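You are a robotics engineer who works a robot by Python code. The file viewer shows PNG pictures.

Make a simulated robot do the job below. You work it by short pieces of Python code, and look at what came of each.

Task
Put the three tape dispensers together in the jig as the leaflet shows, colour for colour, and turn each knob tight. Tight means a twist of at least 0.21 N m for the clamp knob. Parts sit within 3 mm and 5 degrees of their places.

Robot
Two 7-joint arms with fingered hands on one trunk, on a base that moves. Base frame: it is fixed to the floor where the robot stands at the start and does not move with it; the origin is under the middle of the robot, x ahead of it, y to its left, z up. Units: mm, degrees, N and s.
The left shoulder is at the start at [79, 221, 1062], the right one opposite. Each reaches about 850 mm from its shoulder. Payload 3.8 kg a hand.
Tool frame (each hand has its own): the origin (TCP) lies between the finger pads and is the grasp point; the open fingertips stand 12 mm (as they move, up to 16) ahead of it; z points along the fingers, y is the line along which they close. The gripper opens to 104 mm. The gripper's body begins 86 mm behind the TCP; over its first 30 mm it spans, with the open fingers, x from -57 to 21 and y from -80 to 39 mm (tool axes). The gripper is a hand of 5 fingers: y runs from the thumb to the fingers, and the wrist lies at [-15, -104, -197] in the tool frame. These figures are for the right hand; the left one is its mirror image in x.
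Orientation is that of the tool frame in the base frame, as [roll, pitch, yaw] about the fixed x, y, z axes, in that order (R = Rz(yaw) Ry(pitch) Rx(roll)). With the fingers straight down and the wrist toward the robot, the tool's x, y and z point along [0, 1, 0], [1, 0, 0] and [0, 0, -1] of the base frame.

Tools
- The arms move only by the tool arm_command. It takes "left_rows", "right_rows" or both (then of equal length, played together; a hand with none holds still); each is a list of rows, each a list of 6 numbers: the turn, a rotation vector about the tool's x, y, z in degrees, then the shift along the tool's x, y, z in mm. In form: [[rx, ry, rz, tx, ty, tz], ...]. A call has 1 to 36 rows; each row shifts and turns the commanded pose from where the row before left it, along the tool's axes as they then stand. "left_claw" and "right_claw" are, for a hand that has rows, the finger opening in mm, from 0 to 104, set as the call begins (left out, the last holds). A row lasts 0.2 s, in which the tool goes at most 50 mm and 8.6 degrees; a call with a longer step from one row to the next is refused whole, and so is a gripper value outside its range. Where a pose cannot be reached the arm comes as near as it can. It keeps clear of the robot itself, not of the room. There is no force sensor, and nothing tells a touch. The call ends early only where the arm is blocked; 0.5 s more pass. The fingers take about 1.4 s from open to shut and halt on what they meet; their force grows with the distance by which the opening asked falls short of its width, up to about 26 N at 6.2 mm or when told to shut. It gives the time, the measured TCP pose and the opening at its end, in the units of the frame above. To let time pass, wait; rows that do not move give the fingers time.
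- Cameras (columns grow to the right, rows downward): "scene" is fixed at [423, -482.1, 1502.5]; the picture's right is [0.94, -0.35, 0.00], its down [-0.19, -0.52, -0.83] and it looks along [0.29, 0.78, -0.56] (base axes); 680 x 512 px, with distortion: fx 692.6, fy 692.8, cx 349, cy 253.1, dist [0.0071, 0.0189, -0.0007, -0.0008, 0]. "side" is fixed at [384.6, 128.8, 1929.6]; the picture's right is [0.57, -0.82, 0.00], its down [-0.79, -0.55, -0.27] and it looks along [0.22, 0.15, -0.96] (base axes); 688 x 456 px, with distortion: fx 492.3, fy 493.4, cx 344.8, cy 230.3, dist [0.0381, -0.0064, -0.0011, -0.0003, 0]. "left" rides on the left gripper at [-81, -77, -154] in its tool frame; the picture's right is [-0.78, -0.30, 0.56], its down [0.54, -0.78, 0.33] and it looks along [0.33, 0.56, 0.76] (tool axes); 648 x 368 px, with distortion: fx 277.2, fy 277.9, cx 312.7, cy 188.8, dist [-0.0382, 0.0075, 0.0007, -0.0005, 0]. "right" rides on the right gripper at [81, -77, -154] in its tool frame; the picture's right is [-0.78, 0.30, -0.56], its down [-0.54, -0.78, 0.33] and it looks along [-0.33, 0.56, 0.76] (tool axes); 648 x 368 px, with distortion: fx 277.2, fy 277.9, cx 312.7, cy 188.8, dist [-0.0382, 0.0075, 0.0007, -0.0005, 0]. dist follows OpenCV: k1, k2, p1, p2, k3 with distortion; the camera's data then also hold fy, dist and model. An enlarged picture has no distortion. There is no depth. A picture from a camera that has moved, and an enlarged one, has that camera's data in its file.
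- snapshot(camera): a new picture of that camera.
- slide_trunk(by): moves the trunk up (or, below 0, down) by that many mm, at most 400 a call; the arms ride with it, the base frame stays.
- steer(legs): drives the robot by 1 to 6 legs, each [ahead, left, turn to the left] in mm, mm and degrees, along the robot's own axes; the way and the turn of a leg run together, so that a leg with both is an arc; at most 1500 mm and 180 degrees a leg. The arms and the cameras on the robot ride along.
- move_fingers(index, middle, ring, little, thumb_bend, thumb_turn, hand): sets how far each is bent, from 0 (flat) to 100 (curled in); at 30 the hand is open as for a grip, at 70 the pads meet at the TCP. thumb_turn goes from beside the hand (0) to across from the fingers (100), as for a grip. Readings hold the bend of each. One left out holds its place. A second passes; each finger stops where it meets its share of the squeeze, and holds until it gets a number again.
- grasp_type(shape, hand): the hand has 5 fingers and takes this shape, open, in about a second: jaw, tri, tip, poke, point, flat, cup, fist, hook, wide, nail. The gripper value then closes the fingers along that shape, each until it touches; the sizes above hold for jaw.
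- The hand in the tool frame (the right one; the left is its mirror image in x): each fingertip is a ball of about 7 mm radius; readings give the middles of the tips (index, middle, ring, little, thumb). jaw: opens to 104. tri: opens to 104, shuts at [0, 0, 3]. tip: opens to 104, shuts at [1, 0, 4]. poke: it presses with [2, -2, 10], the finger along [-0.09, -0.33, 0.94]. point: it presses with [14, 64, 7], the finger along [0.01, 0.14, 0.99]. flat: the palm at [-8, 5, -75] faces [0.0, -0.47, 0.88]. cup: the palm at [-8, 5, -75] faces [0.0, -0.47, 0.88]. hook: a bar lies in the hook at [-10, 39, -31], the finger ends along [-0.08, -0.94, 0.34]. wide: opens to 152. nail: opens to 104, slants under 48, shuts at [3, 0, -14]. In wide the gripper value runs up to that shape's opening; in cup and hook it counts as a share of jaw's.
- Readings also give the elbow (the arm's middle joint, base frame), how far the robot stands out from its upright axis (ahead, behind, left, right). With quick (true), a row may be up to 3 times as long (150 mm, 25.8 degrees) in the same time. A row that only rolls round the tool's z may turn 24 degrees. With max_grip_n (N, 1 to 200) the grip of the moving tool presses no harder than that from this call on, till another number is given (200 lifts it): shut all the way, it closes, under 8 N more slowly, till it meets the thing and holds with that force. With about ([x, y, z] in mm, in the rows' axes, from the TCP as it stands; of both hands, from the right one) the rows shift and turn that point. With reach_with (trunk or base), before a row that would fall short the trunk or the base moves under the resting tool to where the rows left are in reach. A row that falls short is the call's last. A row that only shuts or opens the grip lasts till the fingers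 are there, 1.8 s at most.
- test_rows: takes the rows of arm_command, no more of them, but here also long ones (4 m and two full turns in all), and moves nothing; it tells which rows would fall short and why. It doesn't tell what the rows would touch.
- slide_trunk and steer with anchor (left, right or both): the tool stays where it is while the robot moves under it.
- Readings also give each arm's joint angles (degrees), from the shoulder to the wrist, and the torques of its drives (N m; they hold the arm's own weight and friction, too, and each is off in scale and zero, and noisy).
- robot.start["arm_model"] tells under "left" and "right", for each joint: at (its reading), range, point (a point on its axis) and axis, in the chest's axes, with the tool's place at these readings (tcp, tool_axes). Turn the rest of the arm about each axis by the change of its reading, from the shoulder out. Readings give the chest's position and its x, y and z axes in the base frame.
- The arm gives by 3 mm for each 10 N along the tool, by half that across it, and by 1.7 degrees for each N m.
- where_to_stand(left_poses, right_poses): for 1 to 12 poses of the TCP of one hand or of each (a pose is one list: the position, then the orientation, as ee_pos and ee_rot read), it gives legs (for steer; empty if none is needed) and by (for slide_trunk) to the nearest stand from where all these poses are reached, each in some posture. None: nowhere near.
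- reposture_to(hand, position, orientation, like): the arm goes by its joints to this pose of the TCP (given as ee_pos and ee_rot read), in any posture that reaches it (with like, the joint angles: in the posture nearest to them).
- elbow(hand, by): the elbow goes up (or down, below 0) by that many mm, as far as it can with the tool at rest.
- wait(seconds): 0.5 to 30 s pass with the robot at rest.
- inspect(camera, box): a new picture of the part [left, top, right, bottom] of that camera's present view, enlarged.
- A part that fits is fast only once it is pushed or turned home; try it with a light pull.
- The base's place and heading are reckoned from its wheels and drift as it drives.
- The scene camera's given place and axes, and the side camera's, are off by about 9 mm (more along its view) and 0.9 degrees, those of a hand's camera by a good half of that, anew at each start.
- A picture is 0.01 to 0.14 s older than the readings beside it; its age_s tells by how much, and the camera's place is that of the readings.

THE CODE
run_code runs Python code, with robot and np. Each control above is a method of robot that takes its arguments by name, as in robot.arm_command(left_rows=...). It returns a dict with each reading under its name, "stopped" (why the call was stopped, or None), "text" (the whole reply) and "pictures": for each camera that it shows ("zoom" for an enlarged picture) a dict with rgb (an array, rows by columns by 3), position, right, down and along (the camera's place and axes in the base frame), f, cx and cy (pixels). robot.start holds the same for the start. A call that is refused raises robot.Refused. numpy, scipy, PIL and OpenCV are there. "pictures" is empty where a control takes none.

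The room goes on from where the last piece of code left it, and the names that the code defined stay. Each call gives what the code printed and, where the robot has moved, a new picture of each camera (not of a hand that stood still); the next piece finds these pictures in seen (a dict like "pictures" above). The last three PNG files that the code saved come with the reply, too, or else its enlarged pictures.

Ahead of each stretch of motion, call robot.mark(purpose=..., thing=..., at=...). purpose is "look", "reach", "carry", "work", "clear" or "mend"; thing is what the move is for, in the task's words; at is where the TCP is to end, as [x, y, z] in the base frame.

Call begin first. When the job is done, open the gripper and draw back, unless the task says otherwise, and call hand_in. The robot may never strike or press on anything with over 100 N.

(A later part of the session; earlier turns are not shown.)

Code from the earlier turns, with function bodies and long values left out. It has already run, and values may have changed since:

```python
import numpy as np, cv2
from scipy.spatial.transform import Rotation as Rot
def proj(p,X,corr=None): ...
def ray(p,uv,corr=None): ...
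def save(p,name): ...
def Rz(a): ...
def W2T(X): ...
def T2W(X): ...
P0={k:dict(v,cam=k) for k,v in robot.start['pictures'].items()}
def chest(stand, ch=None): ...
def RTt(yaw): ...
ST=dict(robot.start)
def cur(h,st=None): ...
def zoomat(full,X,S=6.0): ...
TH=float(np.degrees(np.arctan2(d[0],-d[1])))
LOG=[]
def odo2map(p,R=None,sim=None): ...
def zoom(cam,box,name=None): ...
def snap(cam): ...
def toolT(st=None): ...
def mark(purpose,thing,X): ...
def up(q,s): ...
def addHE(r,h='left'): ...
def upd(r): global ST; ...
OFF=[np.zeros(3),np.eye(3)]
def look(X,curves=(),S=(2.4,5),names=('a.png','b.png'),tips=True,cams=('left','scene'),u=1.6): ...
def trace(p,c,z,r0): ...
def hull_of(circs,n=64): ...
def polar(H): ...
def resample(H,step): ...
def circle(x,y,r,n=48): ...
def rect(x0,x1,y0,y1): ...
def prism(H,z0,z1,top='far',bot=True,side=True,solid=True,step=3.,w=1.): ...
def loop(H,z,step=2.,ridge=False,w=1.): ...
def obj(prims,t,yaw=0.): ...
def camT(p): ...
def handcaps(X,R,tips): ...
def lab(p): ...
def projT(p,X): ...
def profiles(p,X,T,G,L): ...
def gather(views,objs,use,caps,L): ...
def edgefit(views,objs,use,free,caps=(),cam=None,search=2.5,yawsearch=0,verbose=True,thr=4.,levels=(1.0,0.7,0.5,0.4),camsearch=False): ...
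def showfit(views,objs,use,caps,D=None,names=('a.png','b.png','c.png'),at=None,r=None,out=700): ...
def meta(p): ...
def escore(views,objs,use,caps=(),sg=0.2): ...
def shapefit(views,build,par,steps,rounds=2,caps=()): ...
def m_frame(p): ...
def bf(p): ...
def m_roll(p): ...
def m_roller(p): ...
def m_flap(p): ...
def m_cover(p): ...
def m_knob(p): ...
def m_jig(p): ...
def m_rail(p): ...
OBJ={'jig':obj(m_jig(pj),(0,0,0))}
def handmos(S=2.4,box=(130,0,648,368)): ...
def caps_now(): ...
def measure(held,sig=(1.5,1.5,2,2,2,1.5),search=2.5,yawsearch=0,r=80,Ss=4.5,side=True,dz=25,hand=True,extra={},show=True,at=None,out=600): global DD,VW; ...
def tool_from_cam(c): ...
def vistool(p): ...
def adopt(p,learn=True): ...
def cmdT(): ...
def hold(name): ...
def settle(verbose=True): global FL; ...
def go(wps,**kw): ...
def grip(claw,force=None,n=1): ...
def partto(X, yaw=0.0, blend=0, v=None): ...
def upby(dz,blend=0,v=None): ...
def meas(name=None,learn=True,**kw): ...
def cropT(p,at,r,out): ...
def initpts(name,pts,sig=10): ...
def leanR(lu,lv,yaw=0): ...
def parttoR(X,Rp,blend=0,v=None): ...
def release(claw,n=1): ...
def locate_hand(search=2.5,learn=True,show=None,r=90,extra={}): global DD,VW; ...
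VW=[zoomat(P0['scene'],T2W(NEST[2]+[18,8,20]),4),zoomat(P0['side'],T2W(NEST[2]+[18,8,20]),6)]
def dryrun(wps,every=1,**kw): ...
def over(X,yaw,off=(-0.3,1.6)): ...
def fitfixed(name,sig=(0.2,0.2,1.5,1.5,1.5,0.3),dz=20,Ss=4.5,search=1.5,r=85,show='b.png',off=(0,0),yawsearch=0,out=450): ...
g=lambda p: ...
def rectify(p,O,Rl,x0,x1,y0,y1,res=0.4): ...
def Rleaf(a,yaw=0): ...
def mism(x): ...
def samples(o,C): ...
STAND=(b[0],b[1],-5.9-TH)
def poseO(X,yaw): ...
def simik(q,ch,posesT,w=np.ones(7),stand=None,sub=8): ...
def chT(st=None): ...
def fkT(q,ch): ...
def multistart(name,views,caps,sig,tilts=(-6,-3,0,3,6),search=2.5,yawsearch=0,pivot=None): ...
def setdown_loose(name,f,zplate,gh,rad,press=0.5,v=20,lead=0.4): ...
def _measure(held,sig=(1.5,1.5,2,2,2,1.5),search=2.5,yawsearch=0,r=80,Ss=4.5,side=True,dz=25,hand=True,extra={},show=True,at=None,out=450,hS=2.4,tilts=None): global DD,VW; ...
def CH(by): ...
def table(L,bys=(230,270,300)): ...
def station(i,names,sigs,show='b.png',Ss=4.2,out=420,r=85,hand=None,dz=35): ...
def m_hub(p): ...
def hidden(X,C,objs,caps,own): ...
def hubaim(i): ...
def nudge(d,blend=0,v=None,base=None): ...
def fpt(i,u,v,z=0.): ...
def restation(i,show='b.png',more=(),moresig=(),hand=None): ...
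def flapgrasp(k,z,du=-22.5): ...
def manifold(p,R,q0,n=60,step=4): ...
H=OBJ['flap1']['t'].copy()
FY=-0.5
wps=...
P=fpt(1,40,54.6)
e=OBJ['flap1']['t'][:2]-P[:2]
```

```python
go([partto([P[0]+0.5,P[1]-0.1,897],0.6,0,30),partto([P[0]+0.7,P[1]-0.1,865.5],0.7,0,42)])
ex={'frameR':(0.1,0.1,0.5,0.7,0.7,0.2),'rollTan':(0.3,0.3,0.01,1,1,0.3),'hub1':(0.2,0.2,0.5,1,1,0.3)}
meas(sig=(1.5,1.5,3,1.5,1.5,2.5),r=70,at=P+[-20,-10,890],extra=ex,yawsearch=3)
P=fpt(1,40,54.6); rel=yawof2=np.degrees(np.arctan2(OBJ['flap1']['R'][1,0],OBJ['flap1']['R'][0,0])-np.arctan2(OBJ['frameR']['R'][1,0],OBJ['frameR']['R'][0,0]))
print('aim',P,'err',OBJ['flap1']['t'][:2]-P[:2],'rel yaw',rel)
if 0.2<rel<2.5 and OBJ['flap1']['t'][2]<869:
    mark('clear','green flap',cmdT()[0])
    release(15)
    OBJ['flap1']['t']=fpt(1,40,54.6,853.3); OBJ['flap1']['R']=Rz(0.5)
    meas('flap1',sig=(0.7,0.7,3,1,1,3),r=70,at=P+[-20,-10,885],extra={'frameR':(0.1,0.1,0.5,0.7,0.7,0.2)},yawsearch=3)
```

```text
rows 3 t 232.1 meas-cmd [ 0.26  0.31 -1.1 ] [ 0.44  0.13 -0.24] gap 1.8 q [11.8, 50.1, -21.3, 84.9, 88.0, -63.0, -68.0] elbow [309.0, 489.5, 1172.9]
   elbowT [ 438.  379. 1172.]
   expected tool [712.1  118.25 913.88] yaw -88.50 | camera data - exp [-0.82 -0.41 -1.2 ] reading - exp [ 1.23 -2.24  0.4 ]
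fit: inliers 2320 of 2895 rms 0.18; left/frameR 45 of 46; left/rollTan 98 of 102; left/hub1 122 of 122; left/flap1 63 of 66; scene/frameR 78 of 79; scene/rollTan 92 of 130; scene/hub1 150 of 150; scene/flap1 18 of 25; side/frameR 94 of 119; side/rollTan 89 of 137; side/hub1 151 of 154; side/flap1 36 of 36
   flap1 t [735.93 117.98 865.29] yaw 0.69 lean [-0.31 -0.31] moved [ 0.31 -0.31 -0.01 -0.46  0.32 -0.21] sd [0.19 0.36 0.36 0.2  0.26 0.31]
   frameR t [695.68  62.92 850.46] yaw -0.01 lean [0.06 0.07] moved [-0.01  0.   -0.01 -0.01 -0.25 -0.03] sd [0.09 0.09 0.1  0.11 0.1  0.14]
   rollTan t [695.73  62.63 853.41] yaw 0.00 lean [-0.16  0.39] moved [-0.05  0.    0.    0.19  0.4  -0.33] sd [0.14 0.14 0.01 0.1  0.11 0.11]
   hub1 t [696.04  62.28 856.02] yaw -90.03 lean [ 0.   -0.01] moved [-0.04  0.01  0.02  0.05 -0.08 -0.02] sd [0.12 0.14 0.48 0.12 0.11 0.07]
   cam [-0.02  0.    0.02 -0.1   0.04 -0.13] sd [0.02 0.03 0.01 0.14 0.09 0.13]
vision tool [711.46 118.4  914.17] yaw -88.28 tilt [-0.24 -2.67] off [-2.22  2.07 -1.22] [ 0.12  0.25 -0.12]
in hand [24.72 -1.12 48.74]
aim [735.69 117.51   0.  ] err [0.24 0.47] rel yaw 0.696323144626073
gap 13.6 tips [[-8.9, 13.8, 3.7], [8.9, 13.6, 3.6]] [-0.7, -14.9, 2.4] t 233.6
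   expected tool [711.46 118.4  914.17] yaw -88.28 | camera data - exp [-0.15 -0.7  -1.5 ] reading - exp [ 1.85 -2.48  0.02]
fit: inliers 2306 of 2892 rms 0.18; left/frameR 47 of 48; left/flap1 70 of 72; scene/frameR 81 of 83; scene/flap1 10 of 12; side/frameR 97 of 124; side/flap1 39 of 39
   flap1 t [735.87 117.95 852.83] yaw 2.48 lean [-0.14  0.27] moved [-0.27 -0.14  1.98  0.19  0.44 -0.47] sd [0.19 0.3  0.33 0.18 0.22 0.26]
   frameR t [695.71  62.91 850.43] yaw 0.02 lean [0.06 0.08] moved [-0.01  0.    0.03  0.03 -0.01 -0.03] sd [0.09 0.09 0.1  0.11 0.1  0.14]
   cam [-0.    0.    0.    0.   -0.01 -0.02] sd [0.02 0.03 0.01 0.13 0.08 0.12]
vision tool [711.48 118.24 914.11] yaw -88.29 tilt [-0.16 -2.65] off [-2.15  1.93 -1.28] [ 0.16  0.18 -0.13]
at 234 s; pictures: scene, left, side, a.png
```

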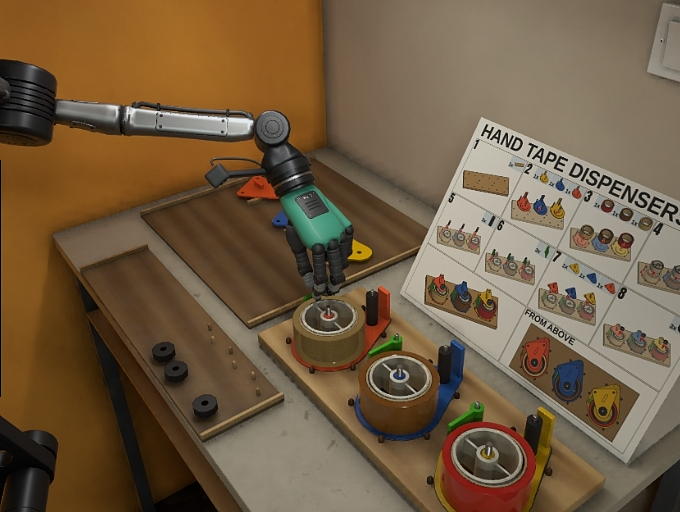

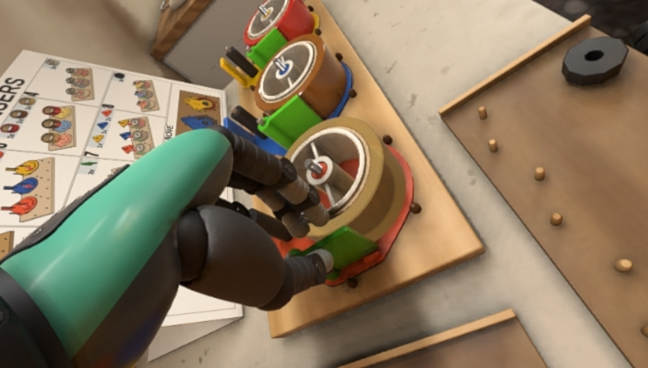

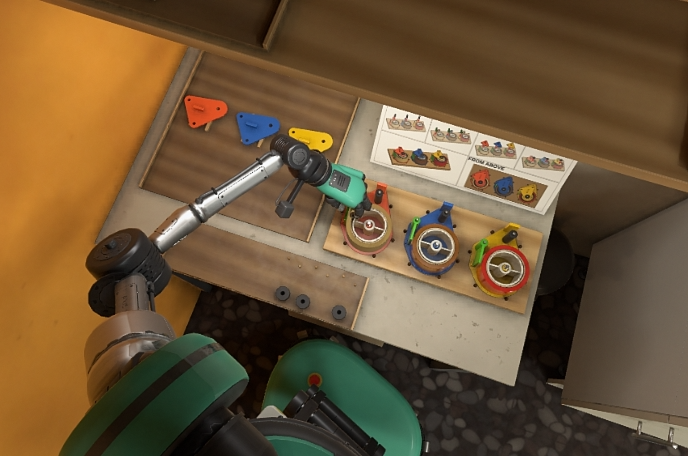

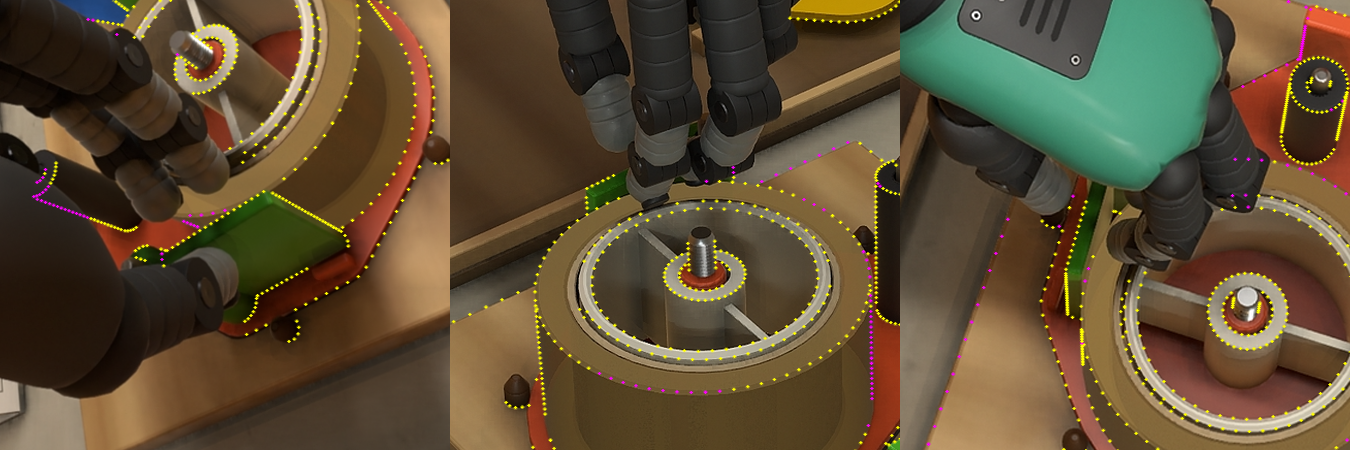

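```python
CV={1:'coverR',2:'coverB',3:'coverY'}
def cpt(k,x,y,z): o=OBJ[k]; return o['t']+o['R']@np.array([x,y,z])
L=[]
for i in (3,2,1):
    g=cpt(CV[i],41.4,16.35,13); L+=[(g,0),(fpt(i,41.4,16.35,918),-90),(fpt(i,41.4,16.35,950),-90)]
print([tuple(np.round(x[0])) for x in L])
table(L,bys=(60,100,140,180,220,275))
L2=[(OBJ['knob3']['t']+[0,0,15],y) for y in (0,-30,-70)]+[(OBJ['knob1']['t']+[0,0,15],y) for y in (0,-30,-70)]
table(L2,bys=(100,140,180,220,275))
for i in (1,2,3):
    print('nest',i); table([(fpt(i,0,0,922),y) for y in (90,60,30,0,-30,-60,-90,-120,-150)],bys=(100,140,180,220,275))
k='coverB'; X=cpt(k,40,16,3)
V=[zoomat(P0['scene'],T2W(X),6),zoomat(P0['side'],T2W(X),6)]; save(V[0],'a.png'); save(V[1],'b.png')
print(OBJ['coverB']['prims'])
```

```text
[(np.float64(859.0), np.float64(273.0), np.float64(856.0)), (np.float64(738.0), np.float64(-221.0), np.float64(918.0)), (np.float64(738.0), np.float64(-221.0), np.float64(950.0)), (np.float64(857.0), np.float64(407.0), np.float64(856.0)), (np.float64(739.0), np.float64(-71.0), np.float64(918.0)), (np.float64(739.0), np.float64(-71.0), np.float64(950.0)), (np.float64(858.0), np.float64(543.0), np.float64(856.0)), (np.float64(737.0), np.float64(79.0), np.float64(918.0)), (np.float64(737.0), np.float64(79.0), np.float64(950.0))]
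60 [19, 52, 52, 29, 33, 34, 43, 22, 23]
100 [25, 50, 50, 29, 37, 38, 44, 26, 28]
140 [31, 47, 48, 31, 41, 41, 46, 33, 31]
180 [37, 43, 45, 38, 46, 45, 33, 36, 34]
220 [43, 38, 41, 45, 50, 48, -99, 40, 37]
275 [44, 29, 34, 36, 49, 52, -99, 44, 41]
100 [-99, -99, -99, -99, -99, -7]
140 [-99, -99, -5, -99, -99, 2]
180 [1, -2, 6, -8, -2, 12]
220 [13, 10, 18, 5, 10, 23]
275 [29, 27, 33, 14, 17, 27]
nest 1
100 [2, 16, 22, 13, 14, 24, 25, 25, 27]
140 [1, 16, 22, 19, 21, 31, 31, 28, 29]
180 [3, 15, 22, 27, 28, 35, 36, 31, 30]
220 [5, 16, 24, 34, 37, 47, 40, 34, 29]
275 [9, 16, 27, 41, 50, 51, 44, 38, 26]
nest 2
100 [7, 16, 21, 32, 35, 35, 36, 40, 33]
140 [6, 17, 21, 31, 39, 38, 41, 42, 34]
180 [6, 16, 21, 32, 42, 43, 44, 45, 33]
220 [8, 16, 22, 33, 46, 47, 50, 44, 31]
275 [14, 17, 23, 36, 52, 53, 52, 41, 27]
nest 3
100 [-99, 8, 20, 32, 44, 50, 49, 41, 24]
140 [-99, 5, 20, 32, 43, 49, 47, 38, -99]
180 [-99, -99, 18, 31, 41, 46, 44, 34, -99]
220 [-99, -99, 14, 28, 39, 43, 40, 27, -99]
275 [-99, -99, 6, 24, 35, 38, 33, -99, -99]
[{'k': 'prism', 'H': array([[ 32.06,  62.56],
       [-15.61,  15.61],
       [-18.35,  12.26],
       [-20.39,   8.45],
       [-21.65,   4.31],
       [-22.07,   0.  ],
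       [-21.65,  -4.31],
       [-20.39,  -8.45],
       [-18.35, -12.26],
       [-15.61, -15.61],
       [-12.26, -18.35],
       [ -8.45, -20.39],
       [ -4.31, -21.65],
       [ -0.  , -22.07],
       [  4.31, -21.65],
       [ 78.18, -10.99],
       [ 80.28, -10.36],
       [ 82.22,  -9.32],
       [ 83.92,  -7.93],
       [ 85.31,  -6.23],
       [ 86.35,  -4.29],
       [ 86.98,  -2.19],
       [ 87.2 ,   0.  ],
       [ 86.98,   2.19],
       [ 86.35,   4.29],
       [ 85.31,   6.23],
       [ 49.31,  60.86],
       [ 47.92,  62.56],
       [ 46.22,  63.95],
       [ 44.28,  64.99],
       [ 42.18,  65.62],
       [ 39.99,  65.84],
       [ 37.8 ,  65.62],
       [ 35.7 ,  64.99],
       [ 33.76,  63.95]]), 'z0': 0, 'z1': 2.9, 'top': 'far', 'bot': True, 'side': False, 'solid': True, 'step': 3, 'w': 1.0}, {'k': 'loop', 'H': array([[ 4.42,  0.  ],
       [ 4.38,  0.58],
       [ 4.27,  1.14],
       [ 4.08,  1.69],
       [ 3.83,  2.21],
       [ 3.51,  2.69],
       [ 3.13,  3.13],
       [ 2.69,  3.51],
       [ 2.21,  3.83],
       [ 1.69,  4.08],
       [ 1.14,  4.27],
       [ 0.58,  4.38],
       [ 0.  ,  4.42],
       [-0.58,  4.38],
       [-1.14,  4.27],
       [-1.69,  4.08],
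       [-2.21,  3.83],
       [-2.69,  3.51],
       [-3.13,  3.13],
       [-3.51,  2.69],
       [-3.83,  2.21],
       [-4.08,  1.69],
       [-4.27,  1.14],
       [-4.38,  0.58],
       [-4.42,  0.  ],
       [-4.38, -0.58],
       [-4.27, -1.14],
       [-4.08, -1.69],
       [-3.83, -2.21],
       [-3.51, -2.69],
       [-3.13, -3.13],
       [-2.69, -3.51],
       [-2.21, -3.83],
       [-1.69, -4.08],
       [-1.14, -4.27],
       [-0.58, -4.38],
       [-0.  , -4.42],
       [ 0.58, -4.38],
       [ 1.14, -4.27],
       [ 1.69, -4.08],
       [ 2.21, -3.83],
       [ 2.69, -3.51],
       [ 3.13, -3.13],
       [ 3.51, -2.69],
       [ 3.83, -2.21],
       [ 4.08, -1.69],
       [ 4.27, -1.14],
       [ 4.38, -0.58]]), 'z': 2.9, 'step': 1.2, 'ridge': False, 'w': 1.0}, {'k': 'loop', 'H': array([[79.55,  0.  ],
       [79.52,  0.46],
       [79.43,  0.92],
       [79.28,  1.36],
       [79.07,  1.78],
       [78.81,  2.17],
       [78.51,  2.52],
       [78.16,  2.82],
       [77.77,  3.08],
       [77.35,  3.29],
       [76.91,  3.44],
       [76.45,  3.53],
       [75.99,  3.56],
       [75.53,  3.53],
       [75.07,  3.44],
       [74.63,  3.29],
       [74.21,  3.08],
       [73.82,  2.82],
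       [73.47,  2.52],
       [73.17,  2.17],
       [72.91,  1.78],
       [72.7 ,  1.36],
       [72.55,  0.92],
       [72.46,  0.46],
       [72.43,  0.  ],
       [72.46, -0.46],
       [72.55, -0.92],
       [72.7 , -1.36],
       [72.91, -1.78],
       [73.17, -2.17],
       [73.47, -2.52],
       [73.82, -2.82],
       [74.21, -3.08],
       [74.63, -3.29],
       [75.07, -3.44],
       [75.53, -3.53],
       [75.99, -3.56],
       [76.45, -3.53],
       [76.91, -3.44],
       [77.35, -3.29],
       [77.77, -3.08],
       [78.16, -2.82],
       [78.51, -2.52],
       [78.81, -2.17],
       [79.07, -1.78],
       [79.28, -1.36],
       [79.43, -0.92],
       [79.52, -0.46]]), 'z': 2.9, 'step': 1.2, 'ridge': False, 'w': 1.0}, {'k': 'loop', 'H': array([[43.55, 54.63],
       [43.52, 55.09],
       [43.43, 55.55],
       [43.28, 55.99],
       [43.07, 56.41],
       [42.81, 56.8 ],
       [42.51, 57.15],
       [42.16, 57.45],
       [41.77, 57.71],
       [41.35, 57.92],
       [40.91, 58.07],
       [40.45, 58.16],
       [39.99, 58.19],
       [39.53, 58.16],
       [39.07, 58.07],
       [38.63, 57.92],
       [38.21, 57.71],
       [37.82, 57.45],
       [37.47, 57.15],
       [37.17, 56.8 ],
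       [36.91, 56.41],
       [36.7 , 55.99],
       [36.55, 55.55],
       [36.46, 55.09],
       [36.43, 54.63],
       [36.46, 54.17],
       [36.55, 53.71],
       [36.7 , 53.27],
       [36.91, 52.85],
       [37.17, 52.46],
       [37.47, 52.11],
       [37.82, 51.81],
       [38.21, 51.55],
       [38.63, 51.34],
       [39.07, 51.19],
       [39.53, 51.1 ],
       [39.99, 51.07],
       [40.45, 51.1 ],
       [40.91, 51.19],
       [41.35, 51.34],
       [41.77, 51.55],
       [42.16, 51.81],
       [42.51, 52.11],
       [42.81, 52.46],
       [43.07, 52.85],
       [43.28, 53.27],
       [43.43, 53.71],
       [43.52, 54.17]]), 'z': 2.9, 'step': 1.2, 'ridge': False, 'w': 1.0}, {'k': 'prism', 'H': array([[28.37, 12.9 ],
       [54.38, 12.9 ],
       [54.38, 19.77],
       [28.37, 19.77]]), 'z0': 2.9, 'z1': 12.26, 'top': 'far', 'bot': True, 'side': True, 'solid': True, 'step': 2, 'w': 0.5}]
at 234 s; pictures: a.png, b.png
```

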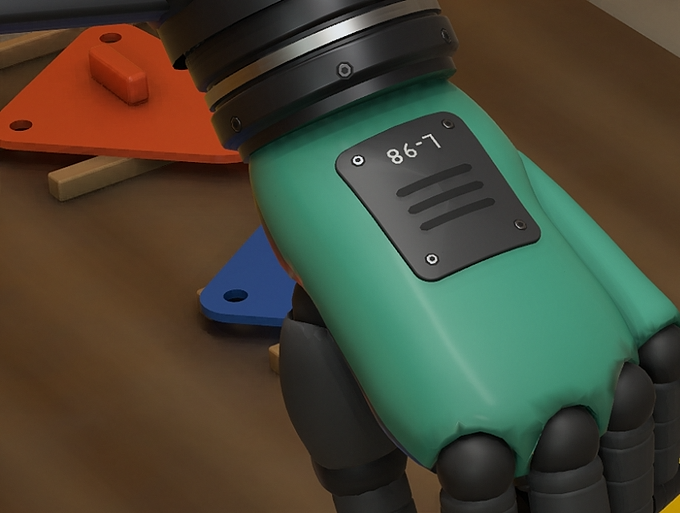

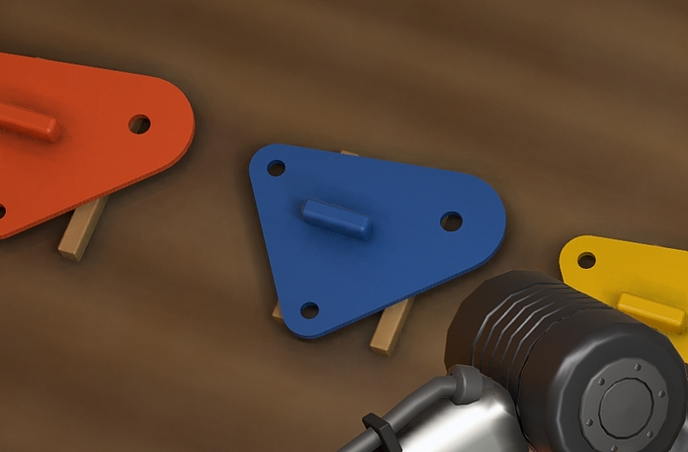

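```python
pr,Rr=odo2map(*cur('right')); print('right TCP T',W2T(pr),'elbow T',W2T(odo2map(ST['right_elbow'])),ST['right_joint angles']); print(Rz(TH).T@Rr)
for by in (150,175,200,275): 
    c,Rc=chest(STAND,CH(by)); print(by,np.round(c),np.round(Rc[:,2],3))
print({k:v for k,v in ST.items() if 'trunk' in k or 'chest' in k or 'stands' in k or 'out' in k})
table([(cpt('coverR',41.4,16.35,13),0),(cpt('coverR',41.4,16.35,40),0)],bys=(150,165,175,185,195,205))
p=snap('right'); save(p,'a.png')
```

```text
right TCP T [ 279.88 -425.18  783.69] elbow T [ -24.76 -416.46 1223.59] [-36.3, 61.9, -14.2, 103.2, -148.1, 37.8, -73.3]
[[ 0.97  0.05  0.24]
 [-0.07 -0.87  0.49]
 [ 0.24 -0.49 -0.84]]
150 [ 196.    6. 1227.] [ 0.08 -0.03  1.  ]
175 [ 190.    8. 1252.] [ 0.06 -0.02  1.  ]
200 [ 184.   10. 1277.] [ 0.04 -0.02  1.  ]
275 [ 174.   14. 1352.] [ 0.01 -0.    1.  ]
{'trunk travel left (down, up)': [-429.0, 28.0], 'stands out': [495.0, 367.0, 510.0, 550.0], 'chest position': [159.0, 64.9, 1359.1], 'chest axes': [[0.9948, -0.102, -0.0028], [0.102, 0.9948, 0.0], [0.0028, -0.0003, 1.0]], "left joints allow a turn about the tool's z of": [130.0, -280.0]}
150 [46, 46]
165 [40, 47]
175 [35, 44]
185 [30, 40]
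195 [23, 35]
205 [13, 29]
at 234 s; pictures: a.png
```

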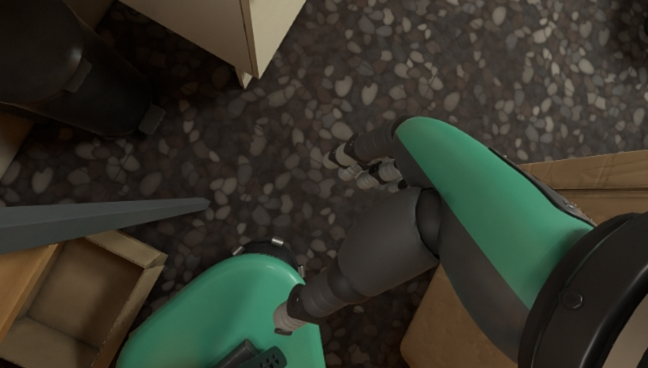

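```python
def Rx_(a): return Rot.from_euler('x',a,degrees=True).as_matrix()
def covergrasp(k,h):
    o=OBJ[k]; yw=np.degrees(np.arctan2(o['R'][1,0],o['R'][0,0])); R=RTt(yw-90)@Rx_(-3.5)
    c=cpt(k,41.4,16.35,2.9); return c+[0,0,h]-np.array([*(R@np.array([0,0.2,3.3]))[:2],0]),R
k='coverY'; G,RG=covergrasp(k,29)
mark('reach','yellow cover',covergrasp(k,10)[0])
OFF[0]=np.array([-2.0,1.6,-1.2]); OFF[1]=Rot.from_rotvec(np.radians([0.0,0.2,-0.2])).as_matrix()
wps=[upby(30,16),(G+[-25,-22,55],RTt(-12)@Rx_(-3.5),35),(G,RG,0,80)]
dryrun(wps+[(G-[0,0,20],RG)])
go(wps,claw=23)
meas(k,sig=(0.3,0.3,1.5,1.5,1.5,0.4),r=75,at=cpt(k,35,18,5))
X,R=toolT(); print('rib in tool',R.T@(cpt(k,41.4,16.35,2.9)-X),ST['left_fingertips'])
restation(1,'b.png',more=['flap1'],moresig=[(0.5,0.5,2,1,1,1)])
```

```text
every row is in reach
rows 15 t 237.1 meas-cmd [-0.14 -0.82 -1.74] [-0.22  0.24 -0.41] gap 21.8 q [10.5, 41.7, -9.1, 70.4, 28.3, -41.3, 23.3] elbow [308.8, 462.0, 1145.2]
   elbowT [ 430.  353. 1144.]
   expected tool [858.24 273.4  874.53] yaw -0.20 | camera data - exp [-1.43 -2.08 -0.1 ] reading - exp [ 1.1  -2.84 -0.54]
fit: inliers 727 of 847 rms 0.14; left/coverY 143 of 157; scene/coverY 154 of 176; side/coverY 88 of 113
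   coverY t [875.07 232.17 842.59] yaw 90.05 lean [ 0.2  -0.02] moved [ 0.02  0.2   0.24  0.22  0.23 -0.04] sd [0.11 0.13 0.12 0.1  0.11 0.13]
   cam [-0.02 -0.02  0.03  0.24 -0.05  0.1 ] sd [0.07 0.08 0.06 0.27 0.28 0.24]
vision tool [857.27 271.66 874.57] yaw -0.27 tilt [ 3.47 -0.25] off [-2.44 -0.34 -1.16] [-0.23  0.16 -0.29]
rib in tool [ 2.02 -0.34 29.04] [[-8.9, 17.0, 3.9], [8.9, 18.1, 4.2], [25.5, -6.8, -55.4], [36.5, -7.8, -62.7], [0.1, -19.3, 2.9]]
fit: inliers 1560 of 1791 rms 0.15; scene/frameR 105 of 108; scene/rollTan 107 of 154; scene/hub1 149 of 151; scene/rol1 88 of 91; scene/flap1 40 of 42; side/frameR 130 of 157; side/rollTan 108 of 163; side/hub1 164 of 164; side/rol1 98 of 103; side/flap1 109 of 117
   frameR t [695.64  62.88 850.46] yaw 0.03 lean [0.05 0.1 ] moved [-0.02 -0.01  0.01 -0.07 -0.04  0.04] sd [0.08 0.08 0.1  0.1  0.11 0.14]
   rollTan t [695.79  62.87 853.28] yaw 0.00 lean [-0.09  0.39] moved [ 0.01  0.08 -0.    0.06  0.24 -0.13] sd [0.14 0.14 0.01 0.13 0.12 0.16]
   hub1 t [696.01  62.3  856.03] yaw -90.03 lean [ 0.02 -0.03] moved [ 0.02  0.02  0.01 -0.03  0.02  0.  ] sd [0.14 0.15 0.48 0.14 0.13 0.1 ]
   rol1 t [771.73  63.35 853.05] yaw -34.99 lean [0.05 0.01] moved [-0.09  0.07  0.    0.02 -0.16  0.01] sd [0.17 0.19 0.01 0.13 0.1  0.16]
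   flap1 t [735.73 118.25 852.85] yaw 2.78 lean [-0.03  0.14] moved [ 0.13  0.11  0.3  -0.14  0.3   0.02] sd [0.21 0.33 0.19 0.26 0.15 0.23]
at 237 s; pictures: scene, left, side, a.png, b.png
```

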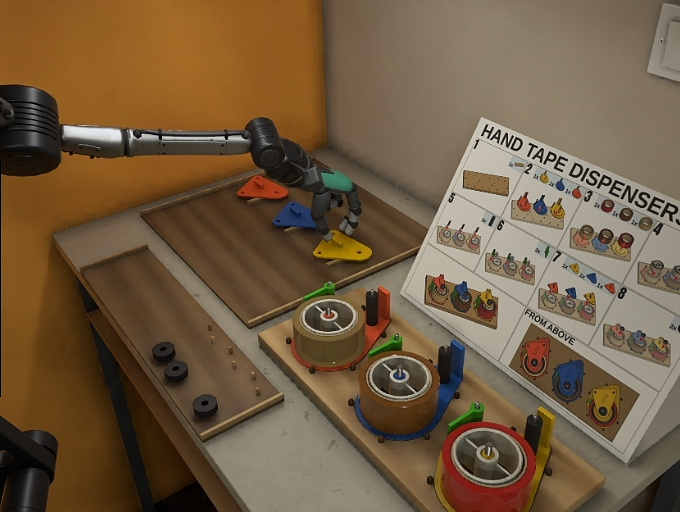

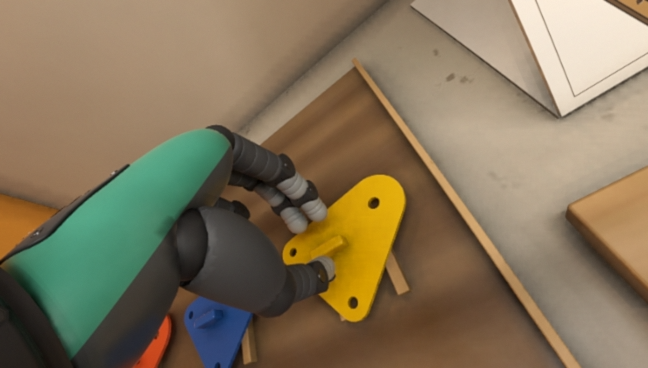

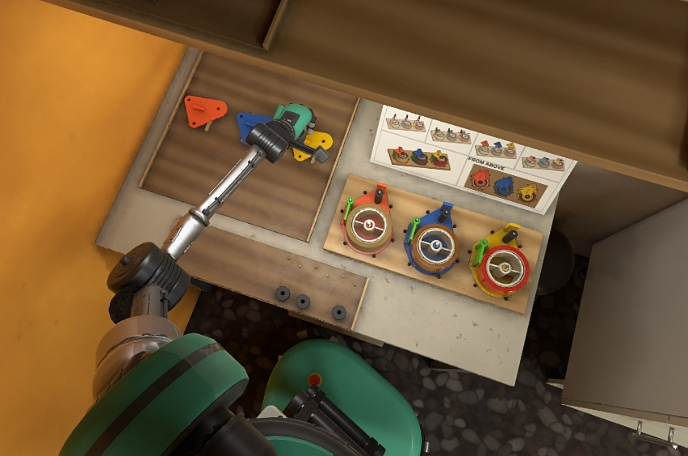

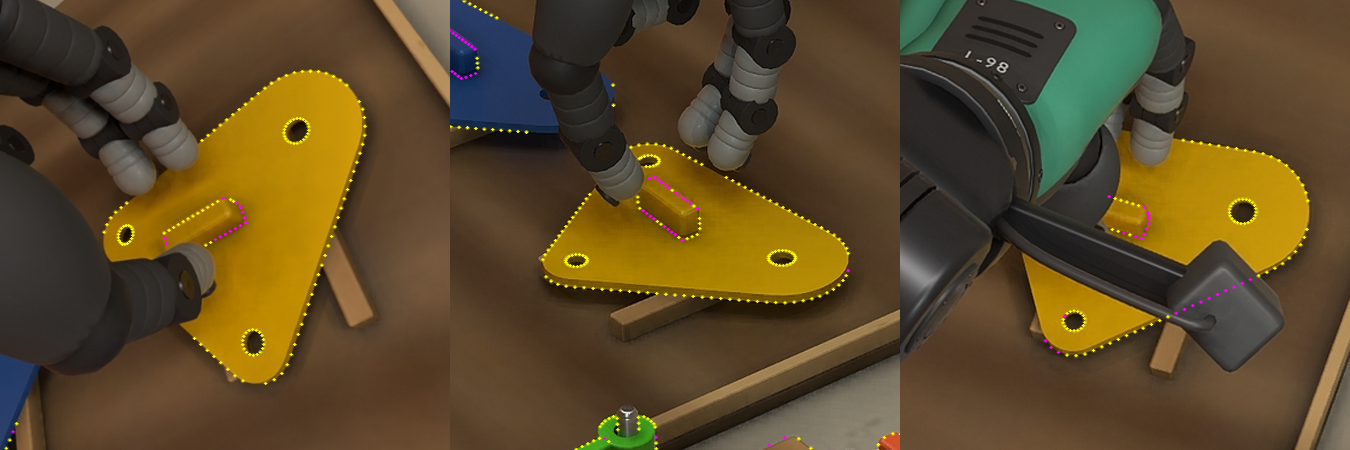

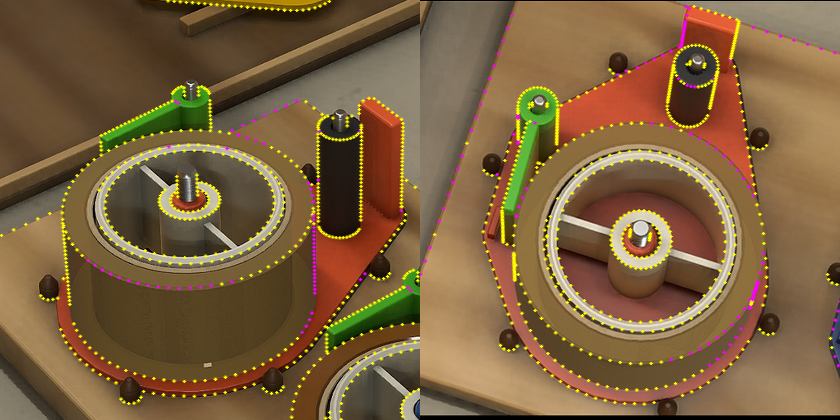

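```python
G,RG=covergrasp(k,10.2)
go([(G+[0,-0.6,0],RG,0,45)],claw=19)
meas(k,sig=(0.5,0.5,1,1,1,0.4),r=75,at=cpt(k,35,18,5))
X,R=toolT(); print('rib in tool',R.T@(cpt(k,41.4,16.35,2.9)-X),ST['left_fingertips'])
```

```text
rows 2 t 237.9 meas-cmd [-0.16  0.15  0.67] [ 0.07 -0.16 -0.25] gap 19.2 q [11.9, 39.8, -10.0, 66.3, 26.6, -38.4, 23.0] elbow [313.1, 456.1, 1143.9]
   elbowT [ 433.  346. 1143.]
   expected tool [858.29 272.96 855.76] yaw 0.05 | camera data - exp [ 1.29 -1.74  2.57] reading - exp [ 2.33 -0.17  1.83]
fit: inliers 612 of 719 rms 0.13; left/coverY 124 of 136; scene/coverY 132 of 153; side/coverY 84 of 107
   coverY t [872.79 232.11 842.5 ] yaw 90.47 lean [ 0.21 -0.03] moved [ 0.02  0.01  0.42 -2.28 -0.06 -0.09] sd [0.14 0.15 0.14 0.1  0.11 0.13]
   cam [-0.02 -0.02 -0.    0.33 -0.06 -0.07] sd [0.07 0.09 0.07 0.26 0.29 0.24]
vision tool [859.96 272.61 858.36] yaw 0.07 tilt [3.92 0.08] off [-0.75 -0.2   1.44] [-0.04 -0.22 -0.26]
rib in tool [ 0.75 -4.72 12.58] [[-7.4, 15.6, 4.0], [9.6, 16.3, 3.6], [25.1, -7.2, -55.7], [35.9, -8.5, -62.5], [-0.6, -13.2, 1.3]]
at 239 s; pictures: scene, left, side, a.png
```

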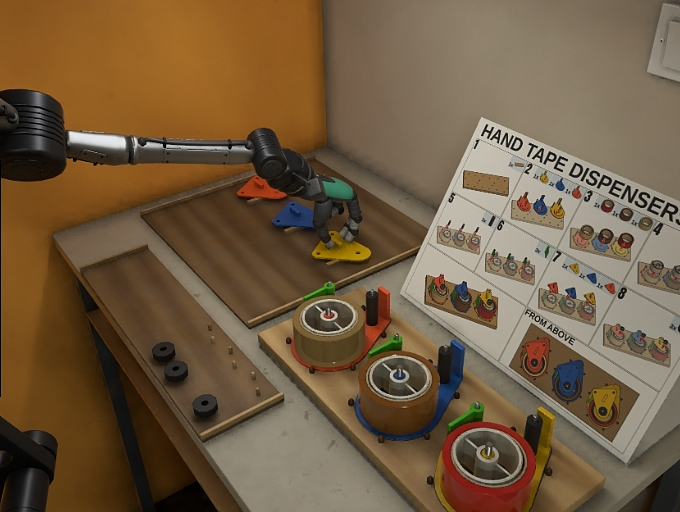

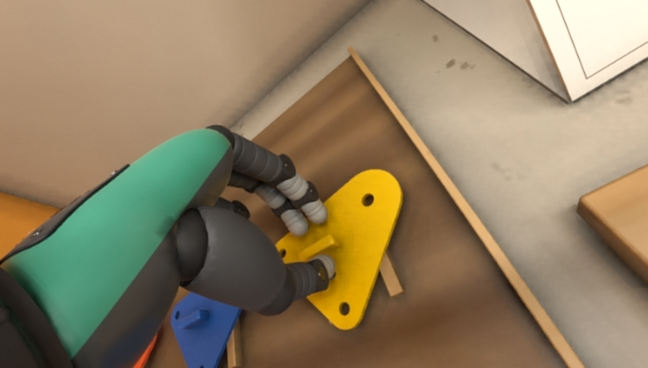

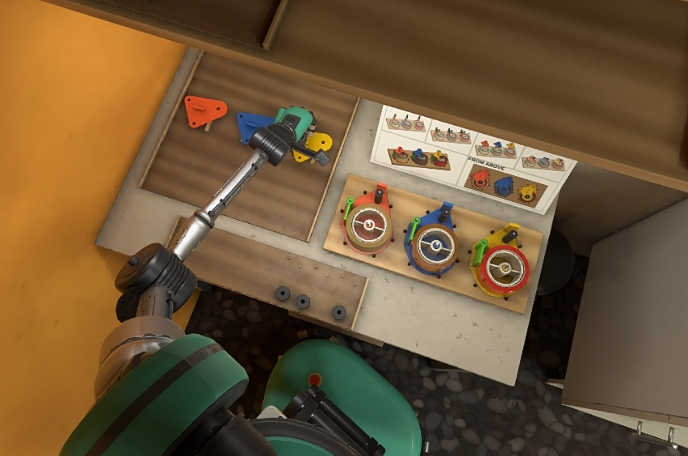

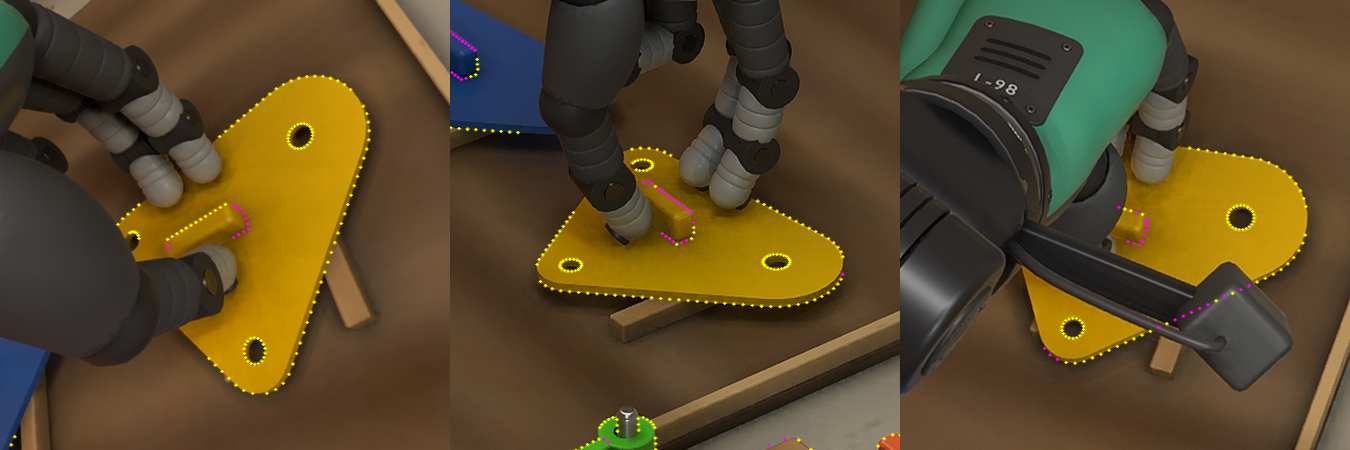

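```python
from PIL import Image, ImageDraw
X,R=toolT(); c=cpt(k,41.4,16.35,8)
p1=zoomat(P0['scene'],T2W(c),10); 
FLn=snap('left'); p2=zoom('left',[250,185,400,300])
def drawtips(p,name,tips=None):
    im=Image.fromarray(p['rgb']).resize((p['rgb'].shape[1]*2,p['rgb'].shape[0]*2),Image.LANCZOS); d=ImageDraw.Draw(im)
    X,R=toolT()
    for t in (tips or ST['left_fingertips']):
        w=T2W(X+R@np.array(t)); uv=proj(p,w); r=np.linalg.norm(np.array(proj(p,w+7*np.array(p['right'])))-uv)
        d.ellipse([2*(uv[0]-r),2*(uv[1]-r),2*(uv[0]+r),2*(uv[1]+r)],outline=(0,255,255))
    im.save(name)
drawtips(p1,'a.png'); save(p2,'b.png')
print(ST['left_joint torques'],LOG[-2].get('left_joint torques'),LOG[-1].get('left_bend'))
```

```text
[8.22, 8.3, 4.47, 3.84, -0.26, 0.26, 0.02] [9.91, 9.33, 5.54, 4.91, -0.32, 0.77, 0.04] [64.0, 64.0, 96.0, 97.0, 63.0, 100.0]
at 239 s; pictures: a.png, b.png
```

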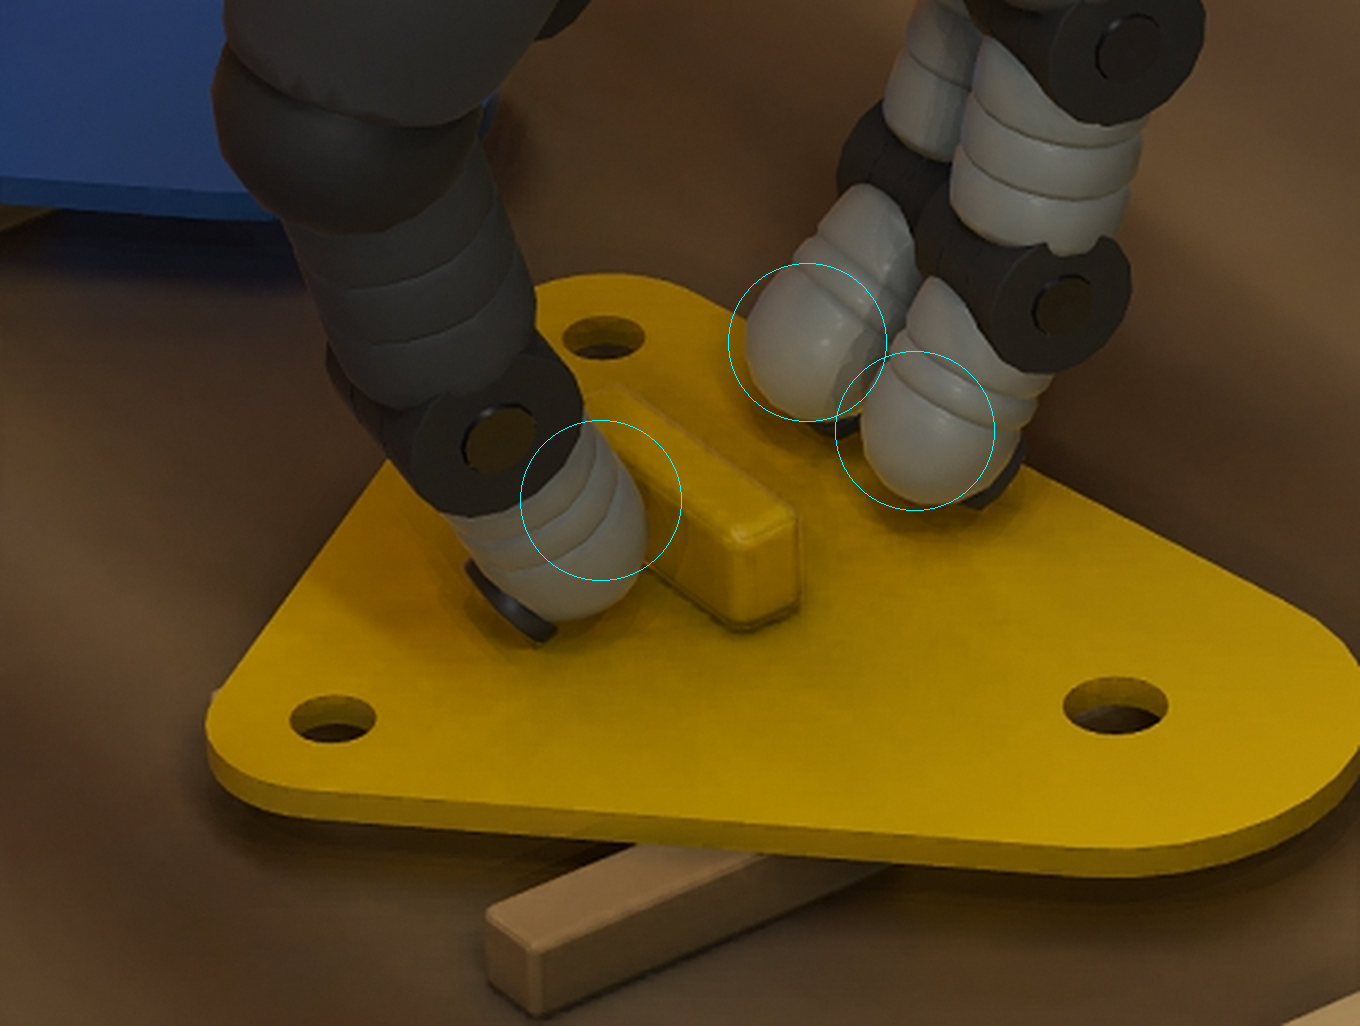

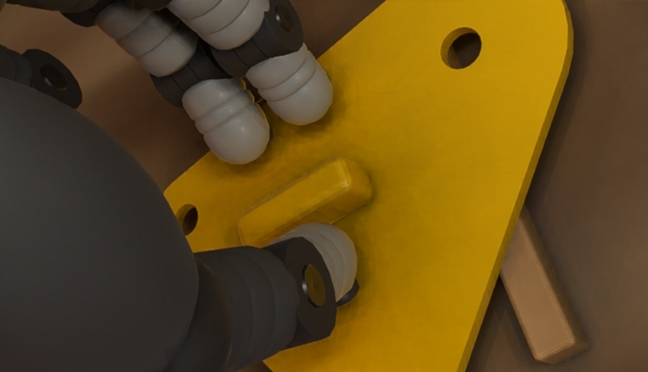

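```python
X,R=toolT()
if 'own' in VW[0]: p2['own']=VW[0]['own']
def lsq(obs):
    A=np.zeros((3,3)); b=np.zeros(3)
    for p,uv in obs:
        o,d=ray(p,uv); d=d/np.linalg.norm(d); M=np.eye(3)-np.outer(d,d); A+=M; b+=M@o
    x=np.linalg.solve(A,b); return W2T(x),[np.round(np.array(proj(p,x))-uv,1) for p,uv in obs]
o=OBJ[k]
for nm,a,b in [('index',(932/2,435/2),(303,95)),('middle',(815/2,350/2),(240,135)),('thumb',(572/2,548/2),(322,258)),('ribtop corner -y',(795/2,505/2),(345,160)),('thumb nail',(548/2,638/2),(356,287))]:
    x,res=lsq([(p1,np.array(a)),(p2,np.array(b))]); print(nm,'tool',np.round(R.T@(x-X),1),'cover',np.round(o['R'].T@(x-o['t'])-[0,0,2.9],1),res)
```

```text
index tool [-8.1 16.8  4.6] cover [32.4 -4.5  9.5] [array([-0.2,  0.1]), array([-0.1, -0.2])]
middle tool [ 9.3 16.8  4.5] cover [49.8 -4.6  9.6] [array([-0.1,  0.1]), array([-0. , -0.1])]
thumb tool [  0.1 -16.2   5.3] cover [40.8 28.3  6.4] [array([ 0.5, -0.1]), array([-0. ,  0.5])]
ribtop corner -y tool [-14.3  -2.8  -0.2] cover [26.3 15.4 12.9] [array([-3.1,  1.5]), array([-0.5, -3.1])]
thumb nail tool [ -2.2 -21.7  11.2] cover [38.6 33.5  0.2] [array([-3.1,  0.5]), array([ 0.3, -3. ])]
at 239 s; pictures: none, as the robot has not moved
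```

```python
def covergrasp(k,h):
    o=OBJ[k]; yw=np.degrees(np.arctan2(o['R'][1,0],o['R'][0,0])); R=RTt(yw-90)@Rx_(1.0)
    c=cpt(k,41.4,16.35,2.9); return c+[0,0,h]-np.array([*(R@np.array([0,0.2,4.5]))[:2],0]),R
OFF[0]=np.array([-2.2,0.0,-1.0]); OFF[1]=Rot.from_rotvec(np.radians([-0.1,0.05,-0.27])).as_matrix()
G,RG=covergrasp(k,11.8); X,R=cmdT()
mark('reach','yellow cover',G)
go([(np.array([X[0]-0.5,X[1],G[2]+2.5]),RG,0,20),(G,RG,0,12)])
meas(k,sig=(0.5,0.5,1,1,1,0.4),r=75,at=cpt(k,35,18,5))
X,R=toolT(); print('rib in tool',R.T@(cpt(k,41.4,16.35,2.9)-X),ST['left_fingertips'],ST['left_joint torques'])
drawtips(zoomat(P0['scene'],T2W(cpt(k,41.4,16.35,8)),10),'b.png')
```

```text
rows 3 t 239.8 meas-cmd [-0.39 -0.36  0.69] [-0.07 -0.05 -0.15] gap 19.3 q [15.0, 40.2, -11.2, 64.1, 30.5, -43.5, 20.3] elbow [326.5, 456.6, 1148.4]
   elbowT [ 445.  343. 1147.]
   expected tool [855.99 273.38 857.29] yaw 0.47 | camera data - exp [ 0.59 -0.57  0.96] reading - exp [ 1.63 -0.86  1.69]
fit: inliers 639 of 774 rms 0.12; left/coverY 123 of 137; scene/coverY 130 of 153; side/coverY 73 of 107
   coverY t [868.79 232.93 842.41] yaw 90.64 lean [ 0.25 -0.05] moved [ 0.02  0.04  0.18 -4.    0.81 -0.1 ] sd [0.14 0.15 0.14 0.12 0.13 0.14]
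   cam [-0.    0.01  0.04 -0.09  0.35 -0.05] sd [0.07 0.09 0.07 0.27 0.28 0.27]
vision tool [856.18 273.62 857.47] yaw 0.67 tilt [-0.9  -0.08] off [-2.09  0.29 -0.82] [-0.14 -0.07 -0.06]
rib in tool [ 0.58 -4.   12.11] [[-9.4, 16.3, 3.9], [9.6, 16.3, 3.6], [24.5, -7.1, -54.6], [36.4, -9.2, -60.7], [0.3, -17.8, 2.8]] [8.99, 8.95, 4.9, 4.58, -0.32, 0.56, 0.07]
at 240 s; pictures: scene, left, side, a.png, b.png
```

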